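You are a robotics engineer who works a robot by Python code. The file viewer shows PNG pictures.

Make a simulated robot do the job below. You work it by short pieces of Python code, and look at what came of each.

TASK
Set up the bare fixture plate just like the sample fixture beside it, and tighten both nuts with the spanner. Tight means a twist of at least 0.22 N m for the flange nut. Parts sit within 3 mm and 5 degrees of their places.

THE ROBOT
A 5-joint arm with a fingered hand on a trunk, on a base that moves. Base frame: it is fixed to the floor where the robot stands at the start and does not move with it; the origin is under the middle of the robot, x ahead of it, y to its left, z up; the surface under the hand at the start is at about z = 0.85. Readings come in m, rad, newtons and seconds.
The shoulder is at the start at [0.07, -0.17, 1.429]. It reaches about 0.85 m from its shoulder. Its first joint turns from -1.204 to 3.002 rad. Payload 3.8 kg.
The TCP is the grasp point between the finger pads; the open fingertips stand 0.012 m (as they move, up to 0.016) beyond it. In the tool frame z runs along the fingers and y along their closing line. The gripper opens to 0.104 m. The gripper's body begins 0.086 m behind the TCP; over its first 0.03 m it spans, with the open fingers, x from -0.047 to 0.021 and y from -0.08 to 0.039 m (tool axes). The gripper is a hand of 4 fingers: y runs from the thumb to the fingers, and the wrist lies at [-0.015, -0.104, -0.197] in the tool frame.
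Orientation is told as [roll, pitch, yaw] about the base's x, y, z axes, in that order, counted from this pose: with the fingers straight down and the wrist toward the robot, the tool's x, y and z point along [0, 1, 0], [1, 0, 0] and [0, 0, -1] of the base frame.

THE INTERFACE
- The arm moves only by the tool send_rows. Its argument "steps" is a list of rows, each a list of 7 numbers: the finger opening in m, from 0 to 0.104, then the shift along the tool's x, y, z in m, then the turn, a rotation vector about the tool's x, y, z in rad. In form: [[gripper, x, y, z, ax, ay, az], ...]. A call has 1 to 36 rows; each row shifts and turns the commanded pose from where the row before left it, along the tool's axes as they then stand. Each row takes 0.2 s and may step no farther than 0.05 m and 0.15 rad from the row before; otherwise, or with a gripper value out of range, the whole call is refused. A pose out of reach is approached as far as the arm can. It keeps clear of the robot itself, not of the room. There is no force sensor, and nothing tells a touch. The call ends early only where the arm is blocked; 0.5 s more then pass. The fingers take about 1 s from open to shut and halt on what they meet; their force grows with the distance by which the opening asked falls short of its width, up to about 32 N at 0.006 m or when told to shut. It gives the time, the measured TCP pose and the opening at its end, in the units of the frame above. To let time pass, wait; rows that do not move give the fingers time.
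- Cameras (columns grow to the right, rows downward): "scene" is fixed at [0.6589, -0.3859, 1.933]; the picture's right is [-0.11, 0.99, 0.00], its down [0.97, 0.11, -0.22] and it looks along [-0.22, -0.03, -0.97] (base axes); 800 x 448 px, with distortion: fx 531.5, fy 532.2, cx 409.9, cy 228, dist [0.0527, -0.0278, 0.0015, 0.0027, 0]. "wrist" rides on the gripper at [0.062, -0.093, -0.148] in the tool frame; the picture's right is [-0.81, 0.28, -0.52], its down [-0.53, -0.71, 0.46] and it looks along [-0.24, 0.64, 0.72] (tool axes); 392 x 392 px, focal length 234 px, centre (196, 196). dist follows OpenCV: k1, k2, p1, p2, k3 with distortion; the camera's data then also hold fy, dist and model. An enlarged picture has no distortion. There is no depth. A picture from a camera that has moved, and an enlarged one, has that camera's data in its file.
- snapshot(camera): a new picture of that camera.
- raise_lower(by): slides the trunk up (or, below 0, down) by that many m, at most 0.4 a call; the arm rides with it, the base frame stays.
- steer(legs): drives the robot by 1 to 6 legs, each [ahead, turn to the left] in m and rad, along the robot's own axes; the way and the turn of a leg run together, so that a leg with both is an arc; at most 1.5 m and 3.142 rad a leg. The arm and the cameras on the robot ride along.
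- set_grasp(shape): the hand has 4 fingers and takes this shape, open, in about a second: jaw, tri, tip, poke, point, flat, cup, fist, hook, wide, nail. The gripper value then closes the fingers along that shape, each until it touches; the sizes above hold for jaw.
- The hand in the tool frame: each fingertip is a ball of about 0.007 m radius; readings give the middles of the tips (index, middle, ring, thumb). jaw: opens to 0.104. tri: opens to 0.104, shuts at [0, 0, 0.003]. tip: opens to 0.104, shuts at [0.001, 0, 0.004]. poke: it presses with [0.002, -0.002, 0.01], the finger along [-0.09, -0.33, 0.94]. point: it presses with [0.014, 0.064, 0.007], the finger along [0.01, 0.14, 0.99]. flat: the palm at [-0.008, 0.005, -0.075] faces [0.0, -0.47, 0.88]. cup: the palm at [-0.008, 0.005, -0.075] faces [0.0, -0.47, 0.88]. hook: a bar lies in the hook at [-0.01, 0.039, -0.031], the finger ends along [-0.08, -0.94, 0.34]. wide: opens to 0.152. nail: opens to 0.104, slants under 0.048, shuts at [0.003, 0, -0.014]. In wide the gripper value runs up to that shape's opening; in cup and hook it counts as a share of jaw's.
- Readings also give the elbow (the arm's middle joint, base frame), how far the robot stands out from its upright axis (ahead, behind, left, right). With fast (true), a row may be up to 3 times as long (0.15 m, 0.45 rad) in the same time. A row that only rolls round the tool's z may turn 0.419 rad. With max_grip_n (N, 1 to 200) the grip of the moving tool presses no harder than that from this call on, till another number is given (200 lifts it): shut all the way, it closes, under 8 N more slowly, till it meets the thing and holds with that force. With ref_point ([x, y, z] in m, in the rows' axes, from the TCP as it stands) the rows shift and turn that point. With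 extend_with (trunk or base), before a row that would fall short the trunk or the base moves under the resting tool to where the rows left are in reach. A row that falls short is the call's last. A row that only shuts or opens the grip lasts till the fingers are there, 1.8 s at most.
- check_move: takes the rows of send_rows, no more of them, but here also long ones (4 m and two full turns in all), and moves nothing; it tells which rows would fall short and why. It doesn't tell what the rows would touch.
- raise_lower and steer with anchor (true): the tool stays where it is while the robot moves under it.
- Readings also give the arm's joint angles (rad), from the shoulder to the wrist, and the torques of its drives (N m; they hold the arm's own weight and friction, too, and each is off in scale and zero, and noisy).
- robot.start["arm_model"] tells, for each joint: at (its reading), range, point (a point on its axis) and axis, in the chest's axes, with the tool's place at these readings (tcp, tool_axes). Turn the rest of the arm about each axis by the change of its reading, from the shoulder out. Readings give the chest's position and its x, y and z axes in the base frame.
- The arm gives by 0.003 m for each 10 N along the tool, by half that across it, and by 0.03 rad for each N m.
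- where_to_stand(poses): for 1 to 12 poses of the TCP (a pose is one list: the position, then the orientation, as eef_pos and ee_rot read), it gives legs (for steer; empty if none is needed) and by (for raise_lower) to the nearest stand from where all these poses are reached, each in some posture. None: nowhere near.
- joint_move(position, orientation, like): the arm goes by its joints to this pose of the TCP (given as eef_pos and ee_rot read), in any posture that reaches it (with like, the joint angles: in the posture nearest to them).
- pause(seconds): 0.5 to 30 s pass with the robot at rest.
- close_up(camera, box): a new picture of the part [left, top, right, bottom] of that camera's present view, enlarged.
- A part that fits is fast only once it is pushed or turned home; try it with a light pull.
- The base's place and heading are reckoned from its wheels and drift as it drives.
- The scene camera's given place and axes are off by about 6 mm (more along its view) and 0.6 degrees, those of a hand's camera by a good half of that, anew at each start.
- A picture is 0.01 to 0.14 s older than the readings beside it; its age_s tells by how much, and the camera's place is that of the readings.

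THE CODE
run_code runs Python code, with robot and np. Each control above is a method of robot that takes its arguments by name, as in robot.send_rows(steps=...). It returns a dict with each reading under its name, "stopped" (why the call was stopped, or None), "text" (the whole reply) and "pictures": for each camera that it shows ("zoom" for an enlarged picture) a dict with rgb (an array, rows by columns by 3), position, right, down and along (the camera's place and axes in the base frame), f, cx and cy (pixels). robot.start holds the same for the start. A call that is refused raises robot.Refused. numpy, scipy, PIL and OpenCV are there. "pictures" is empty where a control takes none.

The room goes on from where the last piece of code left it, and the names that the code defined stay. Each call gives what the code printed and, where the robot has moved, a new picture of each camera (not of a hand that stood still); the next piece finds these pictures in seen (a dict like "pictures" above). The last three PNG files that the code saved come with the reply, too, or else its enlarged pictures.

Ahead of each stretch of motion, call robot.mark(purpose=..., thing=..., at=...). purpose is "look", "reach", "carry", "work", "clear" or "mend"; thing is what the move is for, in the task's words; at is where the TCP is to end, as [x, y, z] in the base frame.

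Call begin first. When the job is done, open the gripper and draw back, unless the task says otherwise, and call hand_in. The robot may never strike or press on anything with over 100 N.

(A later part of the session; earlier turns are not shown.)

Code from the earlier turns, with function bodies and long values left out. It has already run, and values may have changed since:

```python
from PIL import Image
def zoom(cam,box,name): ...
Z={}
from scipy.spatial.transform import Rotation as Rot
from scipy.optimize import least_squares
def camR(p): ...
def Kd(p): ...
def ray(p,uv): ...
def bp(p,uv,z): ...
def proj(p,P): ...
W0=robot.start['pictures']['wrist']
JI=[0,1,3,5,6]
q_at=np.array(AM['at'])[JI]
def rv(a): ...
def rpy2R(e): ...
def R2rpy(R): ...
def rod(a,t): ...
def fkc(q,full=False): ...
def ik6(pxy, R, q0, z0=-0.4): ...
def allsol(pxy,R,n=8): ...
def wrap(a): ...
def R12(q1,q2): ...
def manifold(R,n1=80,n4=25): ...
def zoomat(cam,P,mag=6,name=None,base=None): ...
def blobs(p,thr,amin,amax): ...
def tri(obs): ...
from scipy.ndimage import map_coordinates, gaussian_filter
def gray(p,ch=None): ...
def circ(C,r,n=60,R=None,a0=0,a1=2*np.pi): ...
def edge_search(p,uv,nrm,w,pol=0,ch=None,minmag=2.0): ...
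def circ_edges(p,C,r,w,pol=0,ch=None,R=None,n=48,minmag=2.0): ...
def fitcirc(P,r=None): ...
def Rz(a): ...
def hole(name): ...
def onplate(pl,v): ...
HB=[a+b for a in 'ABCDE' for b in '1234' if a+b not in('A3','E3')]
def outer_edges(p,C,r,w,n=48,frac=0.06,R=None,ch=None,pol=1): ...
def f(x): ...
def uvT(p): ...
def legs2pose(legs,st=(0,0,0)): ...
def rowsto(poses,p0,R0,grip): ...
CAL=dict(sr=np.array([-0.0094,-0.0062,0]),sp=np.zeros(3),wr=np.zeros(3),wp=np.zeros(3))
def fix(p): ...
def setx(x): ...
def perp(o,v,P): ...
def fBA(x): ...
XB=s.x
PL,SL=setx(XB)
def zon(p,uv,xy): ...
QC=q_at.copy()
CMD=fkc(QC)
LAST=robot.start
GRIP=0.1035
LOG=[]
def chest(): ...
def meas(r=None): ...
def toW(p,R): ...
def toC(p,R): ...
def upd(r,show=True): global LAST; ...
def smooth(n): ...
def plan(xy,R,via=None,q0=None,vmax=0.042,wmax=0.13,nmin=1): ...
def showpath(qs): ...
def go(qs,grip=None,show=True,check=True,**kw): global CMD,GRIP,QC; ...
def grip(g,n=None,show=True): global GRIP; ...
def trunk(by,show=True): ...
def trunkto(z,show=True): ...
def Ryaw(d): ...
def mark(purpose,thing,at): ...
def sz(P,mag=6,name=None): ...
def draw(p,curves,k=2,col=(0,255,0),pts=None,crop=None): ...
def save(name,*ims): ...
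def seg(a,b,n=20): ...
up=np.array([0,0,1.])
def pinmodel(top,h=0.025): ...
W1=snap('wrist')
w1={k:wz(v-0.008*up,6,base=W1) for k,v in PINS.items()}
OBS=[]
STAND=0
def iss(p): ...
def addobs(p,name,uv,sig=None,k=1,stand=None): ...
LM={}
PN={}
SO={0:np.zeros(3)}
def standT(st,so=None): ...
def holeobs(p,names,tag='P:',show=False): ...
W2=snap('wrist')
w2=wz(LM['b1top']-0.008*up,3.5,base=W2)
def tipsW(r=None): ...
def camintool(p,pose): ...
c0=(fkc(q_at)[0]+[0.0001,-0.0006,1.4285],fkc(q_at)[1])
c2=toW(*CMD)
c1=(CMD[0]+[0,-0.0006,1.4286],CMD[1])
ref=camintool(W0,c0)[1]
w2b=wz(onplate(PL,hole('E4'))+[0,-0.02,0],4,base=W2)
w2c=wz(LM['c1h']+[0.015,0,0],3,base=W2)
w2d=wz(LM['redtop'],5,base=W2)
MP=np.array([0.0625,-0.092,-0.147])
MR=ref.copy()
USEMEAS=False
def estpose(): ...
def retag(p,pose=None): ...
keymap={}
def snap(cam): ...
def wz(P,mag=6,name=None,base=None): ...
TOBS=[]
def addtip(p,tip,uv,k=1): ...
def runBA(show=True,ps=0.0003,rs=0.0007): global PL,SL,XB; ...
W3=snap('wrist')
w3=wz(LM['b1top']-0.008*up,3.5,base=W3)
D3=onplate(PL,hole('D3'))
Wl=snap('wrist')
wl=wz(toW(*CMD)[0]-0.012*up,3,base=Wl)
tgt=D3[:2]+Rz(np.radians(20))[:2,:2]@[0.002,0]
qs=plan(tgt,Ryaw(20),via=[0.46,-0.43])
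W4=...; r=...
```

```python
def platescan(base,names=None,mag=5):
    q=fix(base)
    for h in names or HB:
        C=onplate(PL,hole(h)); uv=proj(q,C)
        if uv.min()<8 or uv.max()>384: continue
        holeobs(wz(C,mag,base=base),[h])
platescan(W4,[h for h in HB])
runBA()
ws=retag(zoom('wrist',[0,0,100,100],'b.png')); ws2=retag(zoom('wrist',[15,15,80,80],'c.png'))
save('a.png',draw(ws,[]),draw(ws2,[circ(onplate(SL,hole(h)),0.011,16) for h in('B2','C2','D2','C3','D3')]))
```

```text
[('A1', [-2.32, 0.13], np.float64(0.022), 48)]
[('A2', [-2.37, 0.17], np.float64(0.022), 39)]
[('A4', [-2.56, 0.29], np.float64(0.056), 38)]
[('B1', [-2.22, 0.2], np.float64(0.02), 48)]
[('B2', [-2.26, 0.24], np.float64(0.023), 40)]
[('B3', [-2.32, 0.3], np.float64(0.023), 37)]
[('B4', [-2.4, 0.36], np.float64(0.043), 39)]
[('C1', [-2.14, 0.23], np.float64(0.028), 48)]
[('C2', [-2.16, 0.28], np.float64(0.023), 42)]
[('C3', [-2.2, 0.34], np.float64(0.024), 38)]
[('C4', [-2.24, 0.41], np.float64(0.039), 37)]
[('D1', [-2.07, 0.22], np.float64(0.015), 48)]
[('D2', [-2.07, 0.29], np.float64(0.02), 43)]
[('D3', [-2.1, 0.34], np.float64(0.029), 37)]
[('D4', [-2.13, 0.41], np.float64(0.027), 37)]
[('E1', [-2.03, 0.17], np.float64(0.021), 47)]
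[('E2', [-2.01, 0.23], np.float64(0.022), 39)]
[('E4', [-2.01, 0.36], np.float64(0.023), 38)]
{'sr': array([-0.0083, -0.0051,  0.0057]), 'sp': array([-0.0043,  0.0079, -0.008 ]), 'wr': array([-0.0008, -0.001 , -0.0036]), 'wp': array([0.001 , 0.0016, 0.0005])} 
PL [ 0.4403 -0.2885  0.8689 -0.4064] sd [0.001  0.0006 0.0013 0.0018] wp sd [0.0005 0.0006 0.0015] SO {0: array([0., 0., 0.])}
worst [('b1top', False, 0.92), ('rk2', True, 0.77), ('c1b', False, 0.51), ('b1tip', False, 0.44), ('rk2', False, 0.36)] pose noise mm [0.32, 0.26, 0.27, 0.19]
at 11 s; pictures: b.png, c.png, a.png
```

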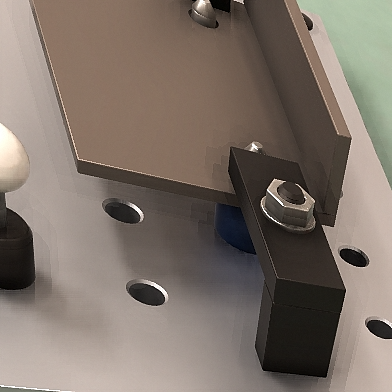

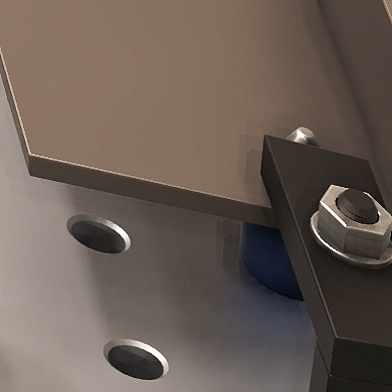

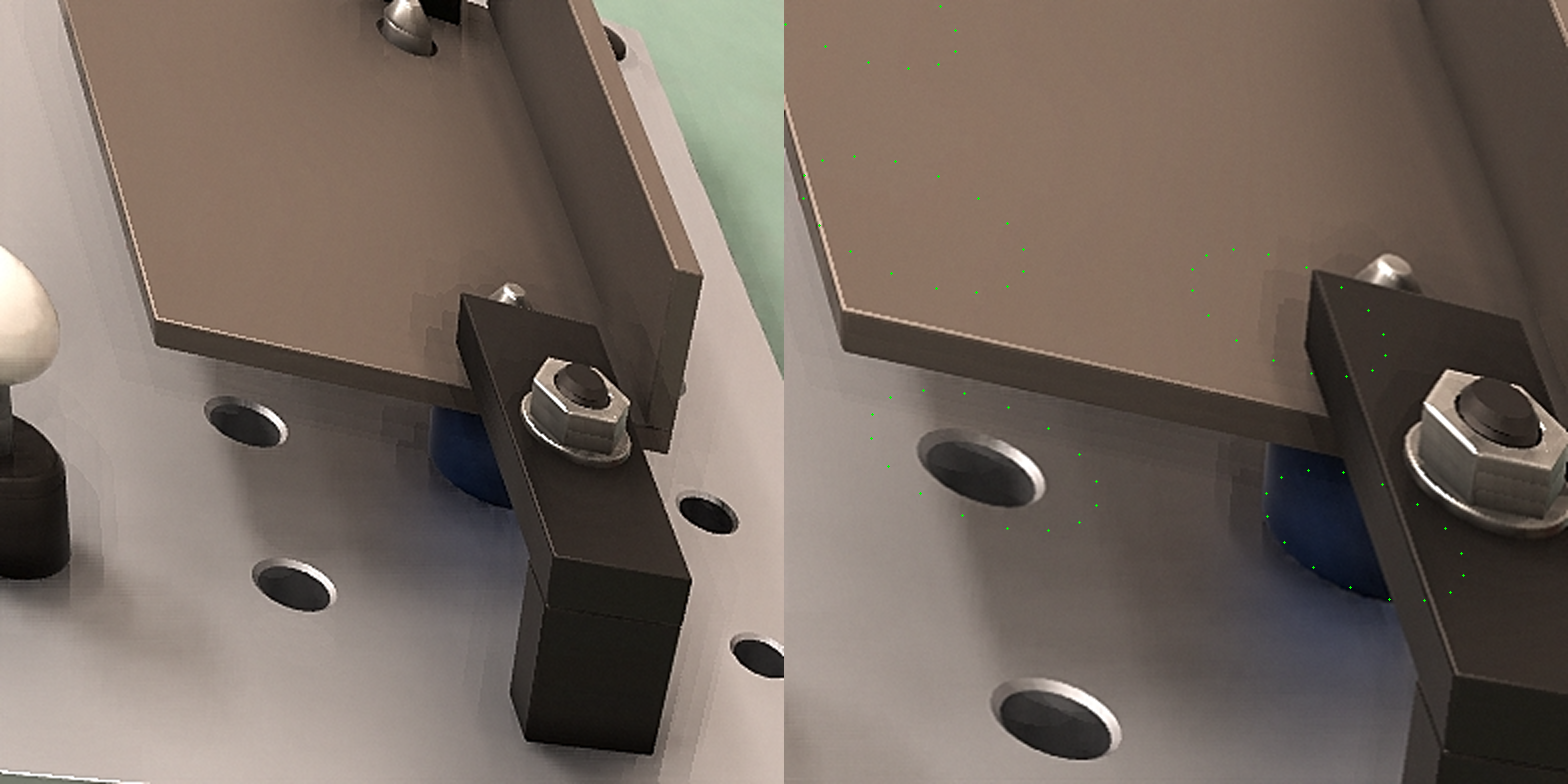

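```python
def colimg(p):
    if '_c' not in p: p['_c']=[gaussian_filter(np.log(p['rgb'][...,i].astype(float)+25),0.7) for i in range(3)]
    return p['_c']
def csearch(p,uv,nr,w,minmag=0.012):
    ch=colimg(p); s=np.arange(-w,w+0.01,0.25); pts=uv[:,None,:]+s[None,:,None]*nr[:,None,:]; H,W=ch[0].shape
    inside=(pts.min((1,2))>1)&(pts[...,0].max(1)<W-2)&(pts[...,1].max(1)<H-2)
    d=np.sqrt(sum((np.gradient(gaussian_filter(map_coordinates(c,[pts[...,1],pts[...,0]],order=1,mode='nearest'),(0,1.5)),axis=1)*4)**2 for c in ch)/3)
    dw=d*np.exp(-0.5*(s/w)**2); i=np.clip(np.argmax(dw,1),0,len(s)-1); ok=inside&(i>0)&(i<len(s)-1)&(d[np.arange(len(i)),i]>minmag)
    return uv+s[i][:,None]*nr,ok
def fitmodel(pics,model,x0,sig,ws=(0.0015,0.001,0.0006,0.0004),show=True,extra=None):
    x=np.array(x0,float); x0=x.copy(); sig=np.array(sig,float); qs=[fix(p) for p in pics]
    for w in ws:
        T=[]
        for p,q in zip(pics,qs):
            for c in model(x,q):
                uv=proj(q,c); t=np.gradient(uv,axis=0); nr=np.c_[t[:,1],-t[:,0]]; nr/=np.linalg.norm(nr,axis=1)[:,None]+1e-12
                sc=q['f']/np.linalg.norm(c.mean(0)-q['position']); e,ok=csearch(p,uv,nr,max(1.5,w*sc)); T.append((e,nr,ok,sc))
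        def f(x):
            r=[];i=0
            for q in qs:
                for c in model(x,q):
                    e,nr,ok,sc=T[i]; i+=1; r.append((((proj(q,c)-e)*nr).sum(1)/sc)[ok]/0.00015)
            r=np.concatenate(r); r=np.sign(r)*np.sqrt(np.log1p(r*r))
            return np.r_[r,(x-x0)/sig,[] if extra is None else extra(x)]
        s=least_squares(f,x,x_scale=sig); x=s.x
    if show: print('fit',x,'sd',np.sqrt(np.diag(np.linalg.inv(s.jac.T@s.jac))),'n',len(s.fun),'med',np.median(np.abs(s.fun)).round(2))
    return x
def arc(C,r,R,q,a0,a1,n=20):
    # angle 0 faces the camera, in the plane of R
    v=R.T@(q['position']-C); t=np.arctan2(v[1],v[0])+np.radians(np.linspace(a0,a1,n)); return C+np.c_[r*np.cos(t),r*np.sin(t),0*t]@R.T
def sil(C,r,R,q,side,z0,z1,n=12):
    v=R.T@(q['position']-C); t=np.arctan2(v[1],v[0])+side*np.arccos(r/np.hypot(v[0],v[1])); return C+np.c_[np.full(n,r*np.cos(t)),np.full(n,r*np.sin(t)),np.linspace(z0,z1,n)]@R.T
def m_free(x,q):
    C=x[:3]; R=np.eye(3); r,h=x[3],x[4]
    return [arc(C,r,R,q,-180,100,40),arc(C-h*up,r,R,q,-80,80),sil(C,r,R,q,1,-h+.002,-.002),sil(C,r,R,q,-1,-h+.002,-.002),arc(C,x[5],R,q,-80,80),arc(C+x[6]*up,x[7],R,q,100,260,10)]
x=fitmodel([w2,w1['b1']],m_free,np.r_[LM['b1top'],0.011,0.025,0.004,0.0125,0.0017],[.002]*3+[.001]*5); XPIN=x; print(LM['b1top'],LM['b1tip'],LM['rk1'])
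save('a.png',draw(w2,m_free(x,fix(w2))),draw(w1['b1'],m_free(x,fix(w1['b1']))))
w4=wz(toW(*CMD)[0]-0.012*up,5,base=W4); save('b.png',draw(w4,[]))
```

```text
fit [ 0.4111 -0.5608  0.8928  0.0108  0.0246  0.0038  0.012   0.0017] sd [0.0001 0.     0.0001 0.     0.0001 0.     0.0002 0.0001] n 236 med 0.49
[ 0.4104 -0.5604  0.8935] [ 0.4104 -0.5602  0.9059] [ 0.4009 -0.5327  0.8692]
at 11 s; pictures: a.png, b.png
```

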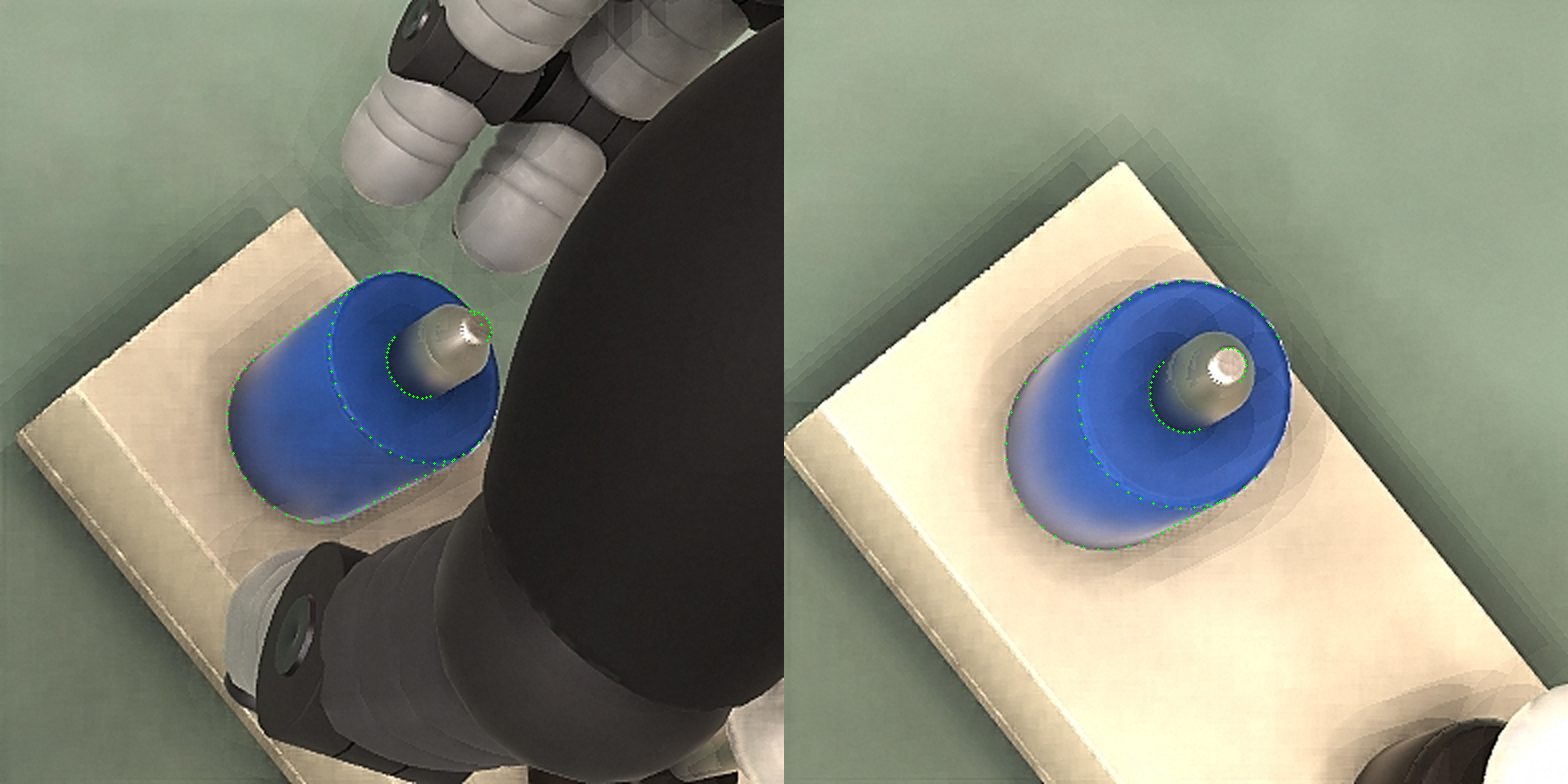

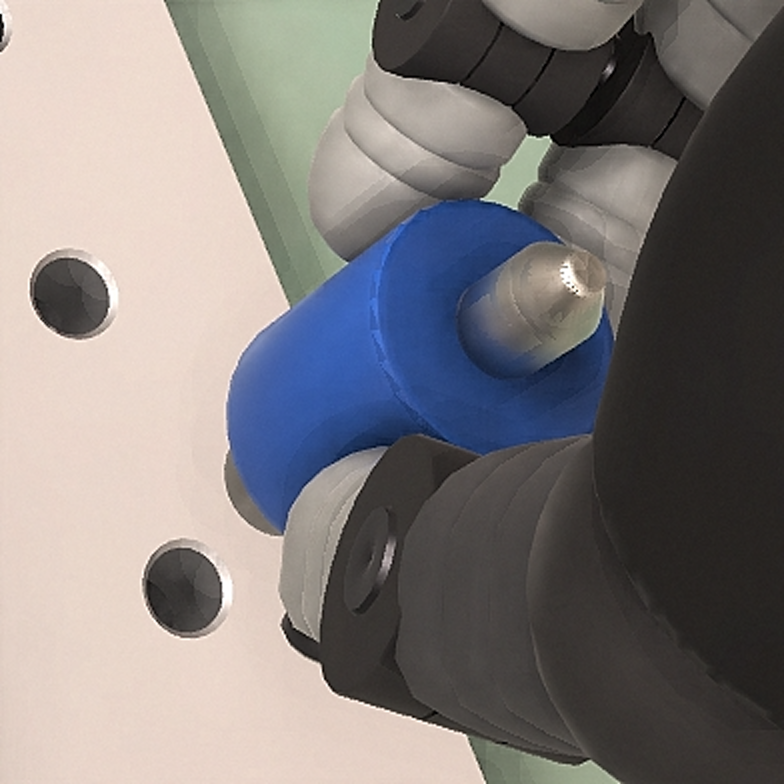

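```python
PR,PH=0.01085,0.0246
def heldframe(x,pose):
    P,R=pose; return P+R@x[:3], R@rv([x[3],x[4],0])@np.diag([1,-1,-1.])   # z up along the pin
def m_held(x,q):
    C,R=heldframe(x,q['pose']); a=R[:,2]
    return [arc(C,PR,R,q,-150,30,36),arc(C-PH*a,PR,R,q,-85,15,20),sil(C,PR,R,q,-1,-PH+.002,-.002),arc(C,XPIN[5],R,q,-80,80),arc(C+XPIN[6]*a,XPIN[7],R,q,100,260,10),arc(C-(PH+x[5])*a,0.005,R,q,-60,30,14)]
x0=np.array([0,-0.001,-0.0035,0,0,0.015]); sg=[.002,.002,.0005,.05,.05,.004]
x=fitmodel([w4],m_held,x0,sg,ws=(0.002,0.0015,0.001,0.0006,0.0004)); XH=x
C,R=heldframe(x,w4['pose']); print('top',C,'axis',R[:,2],'shank end',C-(PH+x[5])*R[:,2],'D3',onplate(PL,hole('D3')))
save('a.png',draw(w4,m_held(x,fix(w4))))
```

```text
fit [-0.0007  0.0003 -0.0034  0.0271  0.0027  0.0123] sd [0.0001 0.0002 0.0003 0.0032 0.0024 0.0002] n 118 med 0.45
top [ 0.4283 -0.3263  0.9949] axis [0.0264 0.0071 0.9996] shank end [ 0.4273 -0.3266  0.958 ] D3 [ 0.4245 -0.3253  0.8689]
at 11 s; pictures: a.png
```

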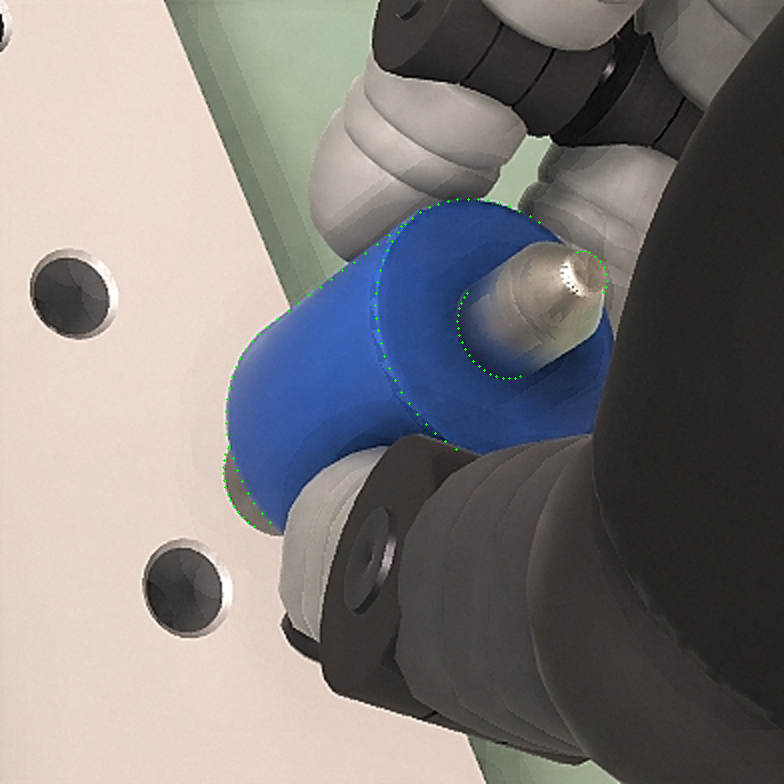

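```python
def o2w(p):  # odometry frame -> true frame
    R,t=standT(STAND); return R@np.array(p)+t
def w2o(p):
    R,t=standT(STAND); return R.T@(np.array(p)-t)
def aim(pt_tool,ax_tool,target,yaw_add=0.0,R=None):
    """tool pose that puts the tool point over target with the tool-fixed axis upright"""
    if R is None: R=toW(*CMD)[1]
    a=R@ax_tool; w=np.cross(a,up); R=Rz(yaw_add)@rv(w)@R
    return (np.array(target)-R@pt_tool)[:2],R
def pin_tool(x,h=PH):
    R=rv([x[3],x[4],0]); a=-R[:,2]; return x[:3]-h*a,a     # shoulder centre, axis (tool frame)
def localplate(base,names,mag=5,show=True):
    """plate pose as this wrist picture sees it"""
    q0=fix(base); pl=np.r_[w2o(PL[:3]),PL[3]-SO[STAND][2]]; rays=[]
    for h in names:
        C=onplate(pl,hole(h)); uv=proj(q0,C)
        if uv.min()<10 or uv.max()>382: continue
        p=wz(C,mag,base=base); q=fix(p); sc=q['f']/np.linalg.norm(C-q['position'])
        try:
            for w in (0.0025,0.0009,0.0006):
                e=outer_edges(q,C,0.00615,max(2,w*sc),frac=0.03); x,res=fitcirc(bp(q,e,pl[2]),0.00615); C=np.r_[x[:2],pl[2]]
        except Exception: continue
        if res<0.00007 and len(e)>30: rays.append((h,(C-q['position'])/np.linalg.norm(C-q['position']))); addobs(p,'P:'+h,proj(q,C))
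    o=q0['position']
    s=least_squares(lambda x:np.concatenate([np.cross(v,onplate(x,hole(h))-o)/0.00008 for h,v in rays]+[(x-pl)/np.array([.003,.003,.0005,.003])]),pl,x_scale=0.001,loss='soft_l1')
    if show: print('local plate',s.x,'d mm',((s.x-pl)*1e3).round(2),len(rays),'rms',s.fun[:-4].std().round(2))
    return s.x
pt,ax=pin_tool(XH); D3=onplate(PL,hole('D3'))
xy,R=aim(pt,ax,D3); qs=plan(xy,R,nmin=2); showpath(qs); go(qs)
P,R=toW(*CMD); sh=P+R@pt; trunk(PL[2]+0.015+0.004-sh[2])
W5=snap('wrist'); pl=localplate(W5,['A1','A2','B1','B2','B3','C1','C2','C3','D1','D2','E1','E2','A4','B4'])
w5=wz(toW(*CMD)[0]-0.014*up,5,base=W5); x=fitmodel([w5],m_held,XH,[.001,.001,.0003,.02,.02,.0002],ws=(0.001,0.0006,0.0004)); XH=x
C,R=heldframe(x,w5['pose']); print('axis',R[:,2],'shank end - hole',(C-(PH+x[5])*R[:,2]-onplate(pl,hole('D3')))*1e3)
save('a.png',draw(w5,m_held(x,fix(w5))+[circ(onplate(pl,hole('D3')),0.00615,30)]))
```

```text
[ 0.426 -0.325  0.992] [-0.1 -0.8 20. ] [-0.85  1.99  2.09 -0.29  1.72]
   [ 0.424 -0.325  0.991] [-0.2 -1.6 20. ] [-0.84  1.96  2.1  -0.3   1.69]
t 11.4 stop None pos [ 0.4237 -0.3255  0.9921] rpy [-0.11 -1.38 20.  ] open 0.0147 err mm [-0.6 -1.5 -0.9] deg [-0.03  0.19 -0.  ] chest z 1.3463
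t 12.9 stop None pos [ 0.4237 -0.3241  0.9086] rpy [-0.23 -1.38 20.  ] open 0.0151 err mm [-0.9 -0.5  0.2] deg [-0.11  0.15 -0.01] chest z 1.2615
local plate [ 0.4407 -0.2873  0.8695 -0.4062] d mm [0.34 1.22 0.59 0.2 ] 14 rms 0.53
fit [-0.0007 -0.0001 -0.0033  0.0175  0.0055  0.0122] sd [0.0001 0.0002 0.0002 0.0028 0.0021 0.0001] n 118 med 0.49
axis [-0.0082 -0.0056  1.    ] shank end - hole [ 0.0672 -0.0438  5.3755]
at 13 s; pictures: scene, wrist, a.png
```

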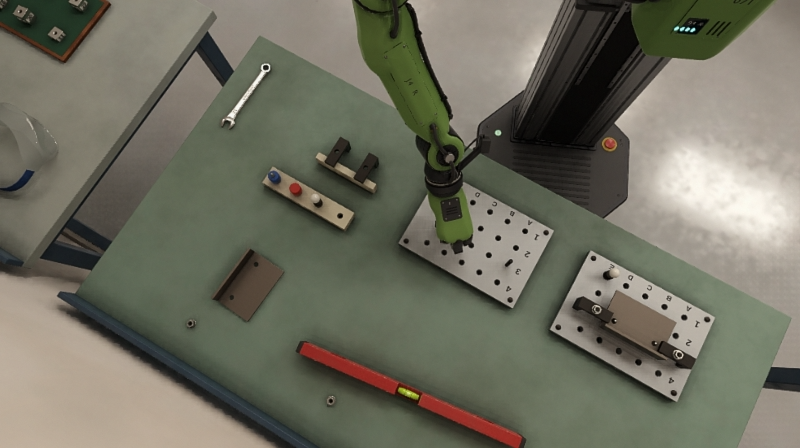

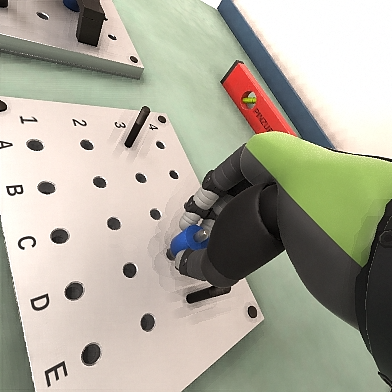

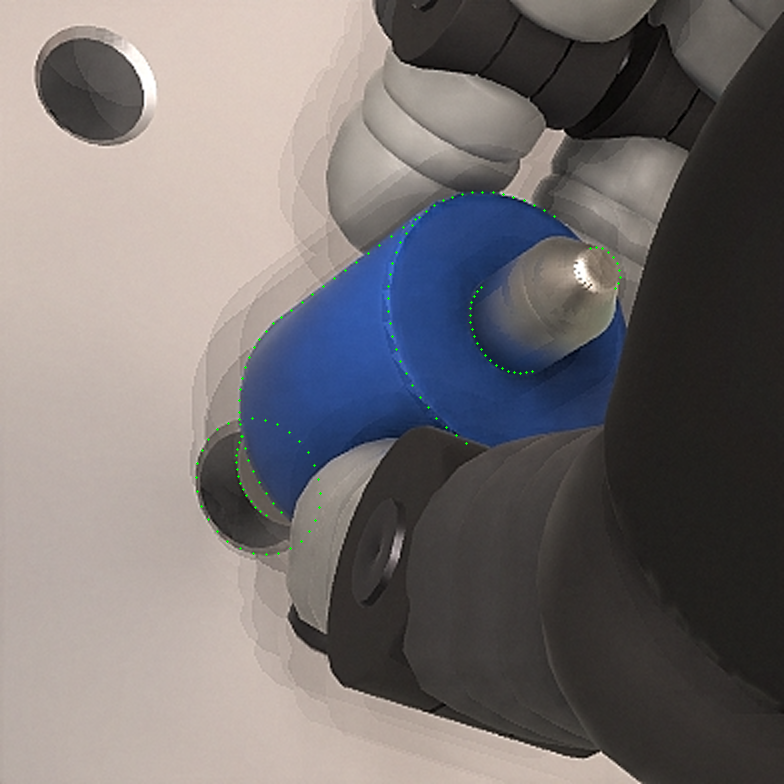

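```python
r=trunk(-0.0195); print(r['fingertips'],r['joint torques'])
W6=snap('wrist'); pl=localplate(W6,['A1','A2','B1','B2','B3','C1','C2','C3','D1','D2','E1','E2'])
w6=wz(toW(*CMD)[0]-0.014*up,5,base=W6); x=fitmodel([w6],lambda x,q:m_held(x,q)[:5],XH,[.001,.001,.001,.02,.02,.0002],ws=(0.0015,0.001,0.0006,0.0004))
C,R=heldframe(x,w6['pose']); print('axis',R[:,2],'shoulder - hole',(C-PH*R[:,2]-onplate(pl,hole('D3')))*1e3)
save('a.png',draw(w6,[circ(onplate(pl,hole('D3')),PR,30)]))
```

```text
t 13.9 stop None pos [ 0.4262 -0.3254  0.8881] rpy [-0.11 -1.55 19.82] open 0.0153 err mm [ 2.1 -2.6 -0.1] deg [ 0.06  0.03 -0.18] chest z 1.2413
[[0.0085, 0.012, 0.0036], [-0.0081, 0.0119, 0.0036], [-0.025, -0.0039, -0.0658], [0.0003, -0.0175, 0.0029]] [6.71, 7.55, -0.08, 0.46, -0.05, 0.13, 0.04]
local plate [ 0.4398 -0.2861  0.8682 -0.4053] d mm [-0.56  2.38 -0.65  1.16] 12 rms 0.11
fit [-0.0004 -0.0001 -0.0039  0.012   0.0095  0.0122] sd [0.0001 0.0002 0.0004 0.0032 0.0025 0.0002] n 104 med 0.3
axis [-0.0121 -0.0112  0.9999] shoulder - hole [ 0.2991 -0.1215 -0.7214]
at 14 s; pictures: scene, wrist, a.png
```

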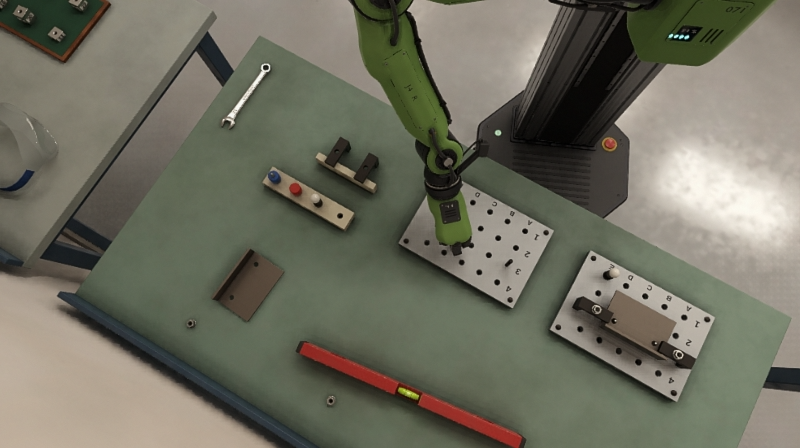

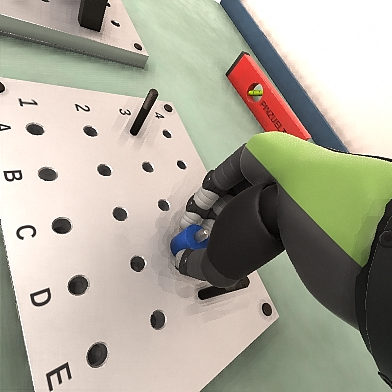

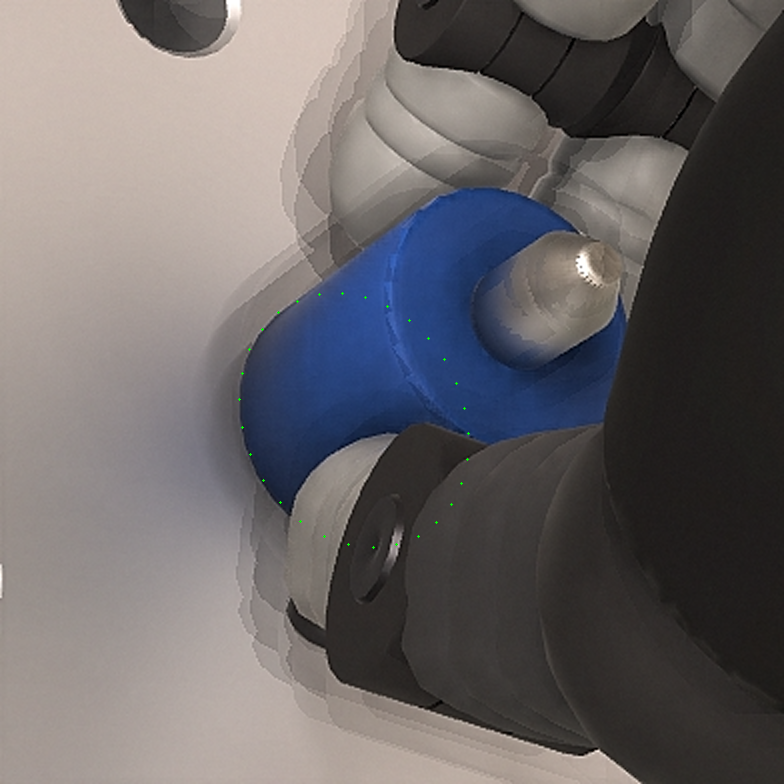

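```python
for l in LOG: print(l['chest position'],l['chest axes'][0],l['chest axes'][1],l['robot x, y, heading'])
B2=LM['b2tip']; print(B2)
qs=plan(B2,Ryaw(0),via=[0.45,-0.53]); showpath(qs)
```

```text
[0.0001, -0.0006, 1.4285] [1.0, 0.0, 0.0] [0.0, 1.0, 0.0003] [-0.0017, 0.0032, 0.001]
[0.0001, -0.0007, 1.4286] [1.0, 0.0, 0.0] [0.0, 1.0, 0.0003] [-0.0017, 0.0032, 0.001]
[-0.0001, -0.0007, 1.29] [1.0, 0.0, 0.0002] [0.0, 1.0, -0.0001] [-0.0017, 0.0032, 0.001]
[-0.0003, 0.0005, 1.2905] [1.0, 0.0, -0.0001] [0.0, 1.0, 0.0004] [-0.0017, 0.0032, 0.001]
[0.0001, 0.0001, 1.3452] [1.0, 0.0, -0.0001] [0.0, 1.0, 0.0006] [-0.0017, 0.0032, 0.001]
[0.0, -0.0011, 1.3448] [1.0, 0.0, -0.0001] [0.0, 1.0, 0.0003] [-0.0017, 0.0032, 0.001]
[0.0002, -0.0004, 1.3463] [1.0, 0.0, 0.0] [0.0, 1.0, 0.0003] [-0.0017, 0.0032, 0.001]
[0.0004, 0.0002, 1.2615] [1.0, 0.0, 0.0001] [0.0, 1.0, -0.0001] [-0.0017, 0.0032, 0.001]
[-0.0001, 0.0009, 1.2413] [1.0, 0.0001, 0.0001] [-0.0001, 1.0, -0.0001] [-0.0017, 0.0032, 0.001]
[ 0.3488 -0.7031  0.9063]
   [ 0.43  -0.337  0.885] [-0.2 -1.5 19.4] [-0.84  1.95  2.05 -0.26  1.69]
   [ 0.438 -0.364  0.88 ] [-0.1 -1.4 18.2] [-0.85  1.93  1.96 -0.18  1.69]
   [ 0.448 -0.399  0.876] [-0.1 -1.3 16.5] [-0.86  1.91  1.84 -0.08  1.69]
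   [ 0.454 -0.441  0.874] [-0.1 -1.1 14.5] [-0.87  1.89  1.71  0.03  1.7 ]
   [ 0.455 -0.485  0.874] [-0.  -1.  12.3] [-0.88  1.87  1.57  0.14  1.7 ]
   [ 0.45  -0.53   0.877] [-0.  -0.8 10. ] [-0.89  1.84  1.43  0.26  1.7 ]
   [ 0.438 -0.573  0.88 ] [-0.  -0.6  7.7] [-0.9   1.81  1.29  0.36  1.7 ]
   [ 0.42  -0.612  0.884] [ 0.  -0.4  5.5] [-0.91  1.77  1.16  0.47  1.7 ]
   [ 0.399 -0.646  0.889] [ 0.  -0.3  3.5] [-0.92  1.73  1.05  0.56  1.69]
   [ 0.377 -0.674  0.894] [ 0.  -0.1  1.9] [-0.92  1.7   0.95  0.64  1.68]
   [ 0.359 -0.693  0.898] [ 0.  -0.1  0.6] [-0.92  1.68  0.87  0.7   1.67]
   [ 0.349 -0.703  0.901] [-0. -0. -0.] [-0.93  1.67  0.83  0.74  1.67]
at 14 s; pictures: none, as the robot has not moved
```

```python
CH=np.array([0.0,-0.0002,1.2416,0.0]); CHN=10
def chest(): return CH[:3].copy(),Rz(CH[3])
def upd(r,show=True):
    global LAST,CHN
    if 'eef_pos' in r:
        LAST=r; c=np.array(r['chest position']); CHN+=1; a=r['chest axes'][0]
        CH[2]+=0.15*(c[2]-CH[2]) if abs(c[2]-CH[2])<0.003 else c[2]-CH[2]
        CH[:2]+=(c[:2]-CH[:2])/CHN; CH[3]+=wrap(np.arctan2(a[1],a[0])-CH[3])/CHN
    p,R=meas(); pc,Rc=toW(*CMD); LOG.append({k:v for k,v in r.items() if k not in('pictures',)})
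    if show: print('t',r.get('time'),'stop',r['stopped'],'pos',p,'rpy',np.degrees(R2rpy(R)).round(2),'open',r.get('opening'),'err mm',((p-pc)*1e3).round(1),'deg',np.degrees(Rot.from_matrix(R@Rc.T).as_rotvec()).round(2),'chest z %.4f'%CH[2],'tq',np.array(LAST['joint torques'])[JI])
    return r
def trunk(by,show=True):
    r=robot.raise_lower(by=float(by)); CH[2]+=by; return upd(r,show)
mark('clear','blue locating pin',toW(*CMD)[0]+[0,0,0.07])
grip(0.04); trunk(0.07)
mark('reach','second blue locating pin',[B2[0],B2[1],0.889])
qs=plan(B2,Ryaw(0),via=[0.45,-0.53]); go(qs)
Wa=snap('wrist'); wa=wz(B2-0.02*up,6,base=Wa)
def m_rack(x,q): return m_free(np.r_[x,XPIN[3:]],q)
x=fitmodel([wa],m_rack,B2-0.0125*up,[.002,.002,.0004],ws=(0.002,0.001,0.0006,0.0004)); print(x-toW(*CMD)[0])
save('a.png',draw(wa,m_rack(x,fix(wa))))
```

```text
t 15.2 stop None pos [ 0.4249 -0.3241  0.8888] rpy [-0.23 -1.49 20.05] open 0.0404 err mm [ 0.8 -0.2  0.4] deg [-0.08  0.04  0.05] chest z 1.2416 tq [ 8.18  8.03  0.23 -0.05  0.07]
   tips [[0.0085, 0.0266, 0.0042], [-0.0076, 0.0267, 0.0035], [-0.0253, -0.0072, -0.0561], [-0.0002, -0.0276, 0.0028]]
t 16.6 stop None pos [ 0.4242 -0.3249  0.9574] rpy [-0.11 -1.72 19.82] open 0.0404 err mm [ 0.1 -0.9 -0.9] deg [ 0.11 -0.14 -0.18] chest z 1.3115 tq [ 8.27  8.06  0.36 -0.07  0.12]
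t 20.0 stop None pos [ 0.3509 -0.7036  0.9693] rpy [0.17 0.06 0.06] open 0.0404 err mm [ 2.1 -0.6  2.5] deg [0.17 0.06 0.06] chest z 1.3084 tq [ 4.36 11.73 -3.16 -0.13  0.09]
fit [ 0.3481 -0.7037  0.8929] sd [0.0001 0.0001 0.0003] n 117 med 0.5
[-0.0007 -0.0007 -0.0739]
at 20 s; pictures: scene, wrist, a.png
```

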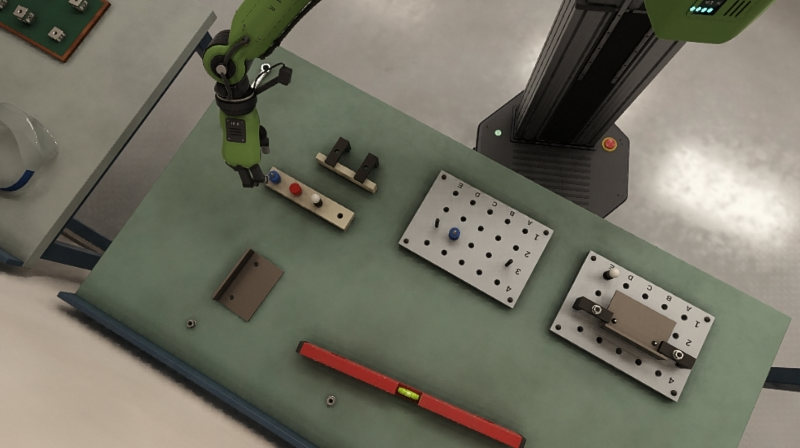

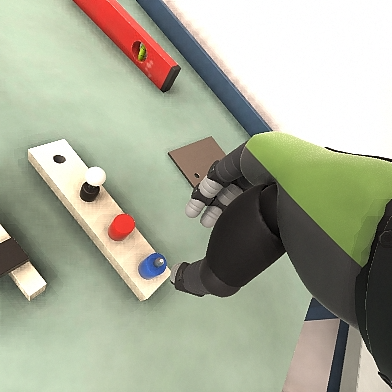

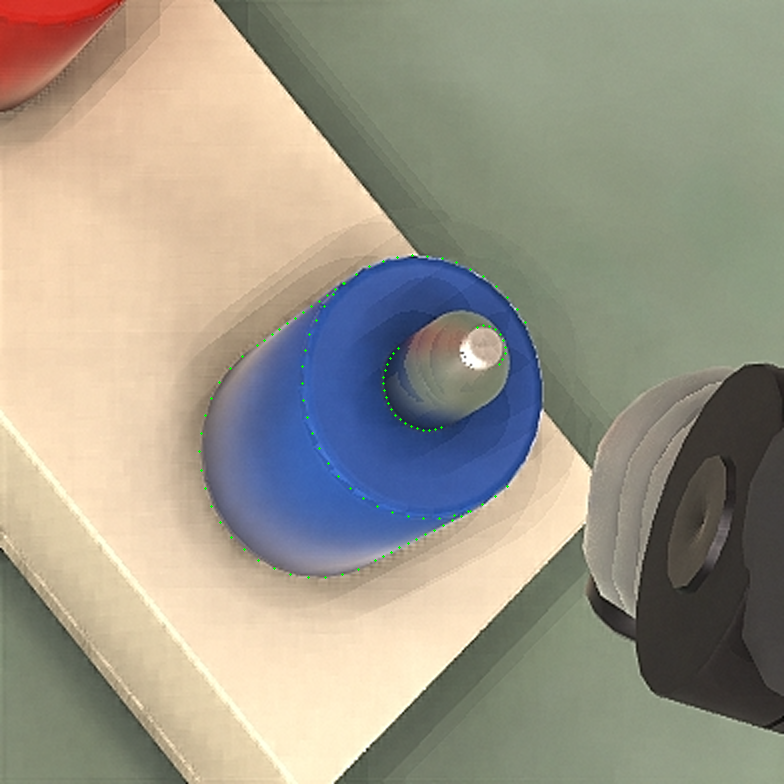

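```python
CH[2]=1.3115
print(np.array(LAST['joint angles'])[JI]-QC, LAST['chest position'], LAST['trunk travel left (down, up)'], LOG[-2]['trunk travel left (down, up)'])
print(toW(*CMD)[0], robot.check_move(steps=[[GRIP,0,0,0,0,0,0]])['text'], tipsW())
def upd(r,show=True):
    global LAST,CHN
    if 'eef_pos' in r:
        LAST=r; c=np.array(r['chest position']); CHN+=1; a=r['chest axes'][0]
        CH[:2]+=(c[:2]-CH[:2])/CHN; CH[3]+=wrap(np.arctan2(a[1],a[0])-CH[3])/CHN
    p,R=meas(); pc,Rc=toW(*CMD); LOG.append({k:v for k,v in r.items() if k not in('pictures',)})
    if show: print('t',r.get('time'),'stop',r['stopped'],'pos',p,'rpy',np.degrees(R2rpy(R)).round(2),'open',r.get('opening'),'err mm',((p-pc)*1e3).round(1),'deg',np.degrees(Rot.from_matrix(R@Rc.T).as_rotvec()).round(2),'chest dz %.1f'%((LAST['chest position'][2]-CH[2])*1e3),'tq',np.array(LAST['joint torques'])[JI])
    return r
retag(wa); x=fitmodel([wa],m_rack,B2-0.0125*up,[.002,.002,.0004],ws=(0.002,0.001,0.0006,0.0004)); print(x-toW(*CMD)[0])
trunkto(0.8895); r=grip(0.0,15)
B3=onplate(PL,hole('B3')); mark('carry','second blue locating pin',B3+[0,0,0.021])
r=trunk(0.04); print(r['fingertips'])
Wl=snap('wrist'); wl=wz(toW(*CMD)[0]-0.014*up,5,base=Wl)
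x=fitmodel([wl],m_held,np.r_[XH[:3],0,0,0.0123],[.002,.002,.0005,.05,.05,.0002],ws=(0.002,0.0015,0.001,0.0006,0.0004)); XH=x
save('a.png',draw(wl,m_held(x,fix(wl))))
pt,ax=pin_tool(XH); xy,R=aim(pt,ax,B3,R=Ryaw(15)); qs=plan(xy,R,via=[0.485,-0.48]); showpath(qs)
```

```text
[-0.0019  0.0061 -0.0037  0.0088  0.0059] [0.0003, 0.0009, 1.3084] [-0.764, 0.176] [-0.764, 0.176]
[ 0.3488 -0.703   0.9699] every row is in reach
fingertips at the last pose, as now bent (base frame): [[0.377, -0.695, 0.965], [0.377, -0.712, 0.965], [0.343, -0.729, 1.025], [0.322, -0.704, 0.966]] [[ 0.3775 -0.6951  0.9651]
 [ 0.3776 -0.7112  0.9658]
 [ 0.3438 -0.7291  1.0253]
 [ 0.3233 -0.7038  0.9665]]
fit [ 0.3489 -0.7042  0.894 ] sd [0.0001 0.0001 0.0003] n 117 med 0.43
[ 0.0001 -0.0012 -0.0759]
t 21.5 stop None pos [ 0.3498 -0.7015  0.8896] rpy [0.06 0.06 0.06] open 0.0404 err mm [1.  1.6 0.1] deg [0.06 0.06 0.06] chest dz -0.7 tq [ 4.67 10.67 -3.11 -0.14  0.01]
t 23.8 stop None pos [ 0.3485 -0.7035  0.8888] rpy [0.06 0.06 0.06] open 0.0151 err mm [-0.3 -0.4 -0.7] deg [0.06 0.06 0.06] chest dz -0.4 tq [ 4.84 11.08 -3.31  0.02  0.07]
   tips [[0.0087, 0.0134, 0.0038], [-0.0096, 0.0131, 0.0036], [-0.025, -0.006, -0.0626], [0.0002, -0.016, 0.0034]]
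t 24.9 stop None pos [ 0.3506 -0.7031  0.9283] rpy [0.17 0.06 0.06] open 0.0146 err mm [ 1.8  0.1 -1.2] deg [0.17 0.06 0.06] chest dz -2.5 tq [ 4.87 11.76 -3.57  0.09  0.11]
[[0.0087, 0.0134, 0.0038], [-0.0096, 0.0131, 0.0036], [-0.0251, -0.0053, -0.067], [0.0002, -0.016, 0.0034]]
fit [-0.0015  0.0005 -0.0033  0.0016  0.0349  0.0122] sd [0.0001 0.0002 0.0003 0.0028 0.0021 0.0001] n 118 med 0.34
   [ 0.359 -0.693  0.925] [-0.  -0.   0.4] [-0.92  1.68  0.89  0.69  1.67]
   [ 0.376 -0.674  0.919] [-0.1 -0.   1. ] [-0.92  1.7   0.96  0.62  1.68]
   [ 0.398 -0.649  0.914] [-0.2 -0.   1.8] [-0.92  1.73  1.06  0.53  1.71]
   [ 0.421 -0.617  0.912] [-0.4 -0.1  2.9] [-0.92  1.78  1.17  0.43  1.73]
   [ 0.444 -0.582  0.912] [-0.5 -0.1  4.1] [-0.91  1.83  1.28  0.32  1.77]
   [ 0.464 -0.542  0.915] [-0.7 -0.1  5.4] [-0.91  1.89  1.4   0.22  1.81]
   [ 0.479 -0.501  0.92 ] [-0.9 -0.1  6.8] [-0.9   1.96  1.52  0.12  1.85]
   [ 0.489 -0.459  0.926] [-1.1 -0.1  8.2] [-0.89  2.02  1.63  0.02  1.9 ]
   [ 0.493 -0.417  0.933] [-1.3 -0.1  9.6] [-0.88  2.09  1.75 -0.08  1.95]
   [ 0.492 -0.377  0.941] [-1.5 -0.1 10.9] [-0.87  2.16  1.87 -0.18  2.  ]
   [ 0.486 -0.34   0.95 ] [-1.6 -0.1 12.1] [-0.85  2.23  1.98 -0.27  2.05]
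   [ 0.478 -0.308  0.96 ] [-1.8 -0.1 13.2] [-0.83  2.29  2.08 -0.36  2.1 ]
   [ 0.469 -0.281  0.97 ] [-1.9 -0.1 14. ] [-0.81  2.36  2.16 -0.42  2.15]
   [ 0.46  -0.262  0.979] [-2.  -0.1 14.6] [-0.79  2.41  2.23 -0.47  2.19]
   [ 0.455 -0.251  0.985] [-2.  -0.1 15. ] [-0.78  2.44  2.27 -0.49  2.22]
at 25 s; pictures: scene, wrist, a.png
```

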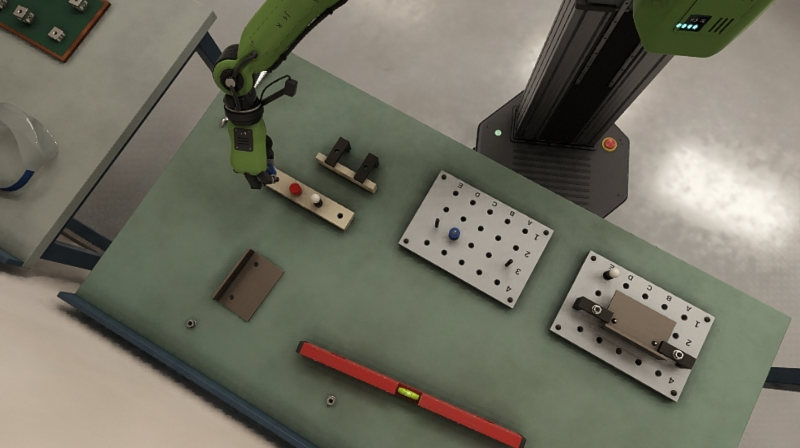

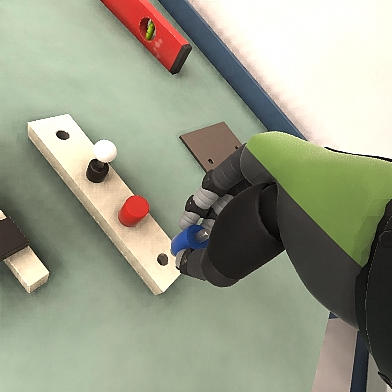

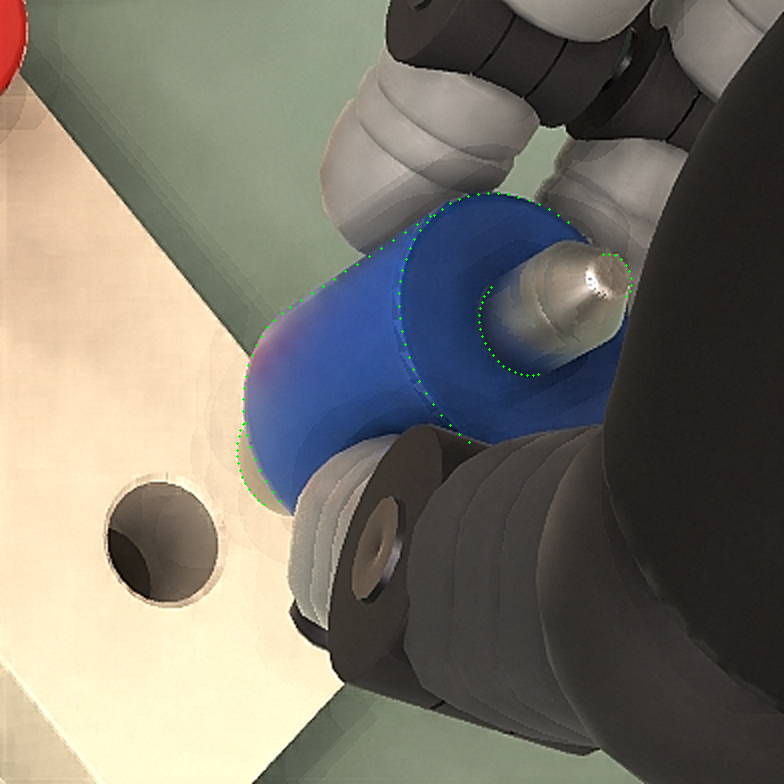

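```python
from math import comb
def plan(xy,R,via=None,ctrl=None,q0=None,vmax=0.042,wmax=0.13,nmin=1):
    q0=QC if q0 is None else q0
    pa,Ra=fkc(q0); c,A=chest(); cv=lambda v:toC(np.r_[v[:2],c[2]+pa[2]],R)[0]
    pb,Rb=cv(xy),A.T@R; w=Rot.from_matrix(Rb@Ra.T).as_rotvec()
    cp=[pa]+([2*cv(via)-(pa+pb)/2] if via is not None else [cv(v) for v in (ctrl or [])])+[pb]; m=len(cp)-1
    n=max(nmin,int(np.ceil(max(np.linalg.norm((pb-pa)[:2])/vmax,np.linalg.norm(w)/wmax)*1.3)))
    while True:
        qs=[];q=q0
        for s in smooth(n):
            P=sum(comb(m,i)*s**i*(1-s)**(m-i)*cp[i] for i in range(m+1))
            q,z,e=ik6(P[:2],rv(w*s)@Ra,q)
            if e>1e-4: raise Exception('no IK at s=%.2f e=%.4f q=%s'%(s,e,q))
            qs.append(q)
        rows=np.array(rowsto([fkc(q) for q in qs],pa,Ra,0))
        dq=np.abs(np.diff(np.vstack([q0]+qs),axis=0)).max()
        if np.linalg.norm(rows[:,1:4],axis=1).max()<vmax*1.12 and np.linalg.norm(rows[:,4:],axis=1).max()<wmax*1.12 and dq<0.25: return qs
        n+=1
        if n>60: raise Exception('too long')
qs=plan(xy,R,ctrl=[(0.52,-0.66),(0.50,-0.36)]); showpath(qs)
```

```text
[ 0.359 -0.7    0.935] [-0.  -0.   0.3] [-0.92  1.69  0.84  0.73  1.68]
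   [ 0.375 -0.694  0.943] [-0.1 -0.   0.8] [-0.92  1.72  0.86  0.72  1.71]
   [ 0.395 -0.683  0.95 ] [-0.2 -0.   1.5] [-0.92  1.76  0.9   0.69  1.74]
   [ 0.417 -0.665  0.952] [-0.3 -0.   2.4] [-0.92  1.8   0.96  0.64  1.76]
   [ 0.437 -0.64   0.949] [-0.4 -0.1  3.4] [-0.92  1.84  1.04  0.56  1.78]
   [ 0.456 -0.607  0.942] [-0.6 -0.1  4.5] [-0.91  1.87  1.16  0.45  1.8 ]
   [ 0.47  -0.569  0.933] [-0.8 -0.1  5.7] [-0.91  1.91  1.29  0.33  1.82]
   [ 0.48  -0.525  0.927] [-0.9 -0.1  6.9] [-0.9   1.95  1.43  0.2   1.84]
   [ 0.485 -0.478  0.924] [-1.1 -0.1  8.1] [-0.89  1.99  1.58  0.07  1.87]
   [ 0.486 -0.432  0.925] [-1.2 -0.1  9.3] [-0.89  2.05  1.72 -0.06  1.91]
   [ 0.484 -0.388  0.932] [-1.4 -0.1 10.5] [-0.87  2.11  1.85 -0.18  1.95]
   [ 0.48  -0.349  0.942] [-1.5 -0.1 11.6] [-0.86  2.18  1.97 -0.28  2.01]
   [ 0.474 -0.315  0.953] [-1.7 -0.1 12.6] [-0.84  2.26  2.07 -0.36  2.07]
   [ 0.468 -0.289  0.964] [-1.8 -0.1 13.5] [-0.82  2.33  2.15 -0.42  2.12]
   [ 0.462 -0.27   0.974] [-1.9 -0.1 14.2] [-0.8   2.38  2.21 -0.46  2.17]
   [ 0.458 -0.257  0.981] [-2.  -0.1 14.7] [-0.79  2.42  2.25 -0.48  2.2 ]
   [ 0.455 -0.251  0.985] [-2.  -0.1 15. ] [-0.78  2.44  2.27 -0.49  2.22]
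at 25 s; pictures: none, as the robot has not moved
```

```python
NEAR=['A1','A2','A4','B1','B2','B4','C1','C2','C3','C4','D1','D2','E1','E2']
def lookpin(h,model=None,names=NEAR,name='a.png',sg=[.001,.001,.0003,.02,.02,.0002],ws=(0.0015,0.001,0.0006,0.0004),hgt=PH):
    global XH
    model=model or m_held
    W=snap('wrist'); pl=localplate(W,[n for n in names if n!=h])
    w=wz(toW(*CMD)[0]-0.012*up,5,base=W); x=fitmodel([w],model,XH,sg,ws=ws); XH=x
    C,R=heldframe(x,w['pose']); d=C-(hgt+x[5])*R[:,2]-onplate(pl,hole(h)); print('axis',R[:,2],'shank end - hole mm',d*1e3)
    save(name,draw(w,model(x,fix(w))+[circ(onplate(pl,hole(h)),0.00615,30)])); return d,pl,W
go(qs)
P,R=toW(*CMD); trunk(PL[2]+0.019-(P+R@pt)[2])
d,pl,W7=lookpin('B3')
```

```text
t 28.6 stop None pos [ 0.4564 -0.2505  0.9859] rpy [-2.18 -0.46 14.84] open 0.0146 err mm [1.1 0.1 0.6] deg [-0.08 -0.4  -0.16] chest dz -1.0 tq [11.    4.93 -0.69 -0.36  0.06]
t 30.1 stop None pos [ 0.4565 -0.2498  0.9111] rpy [-1.95 -0.23 15.01] open 0.0146 err mm [1.2 0.7 2. ] deg [ 0.09 -0.12  0.01] chest dz 0.1 tq [10.14  4.91 -0.85 -0.56  0.01]
local plate [ 0.4406 -0.2886  0.8681 -0.4072] d mm [ 0.3  -0.11 -0.8  -0.79] 9 rms 0.38
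fit [-0.0016  0.0007 -0.0034  0.0025  0.0533  0.0123] sd [0.0001 0.0002 0.0002 0.0028 0.0022 0.0001] n 118 med 0.57
axis [ 0.0056 -0.0176  0.9998] shank end - hole mm [-0.2778  0.7266  7.5768]
at 30 s; pictures: scene, wrist, a.png
```

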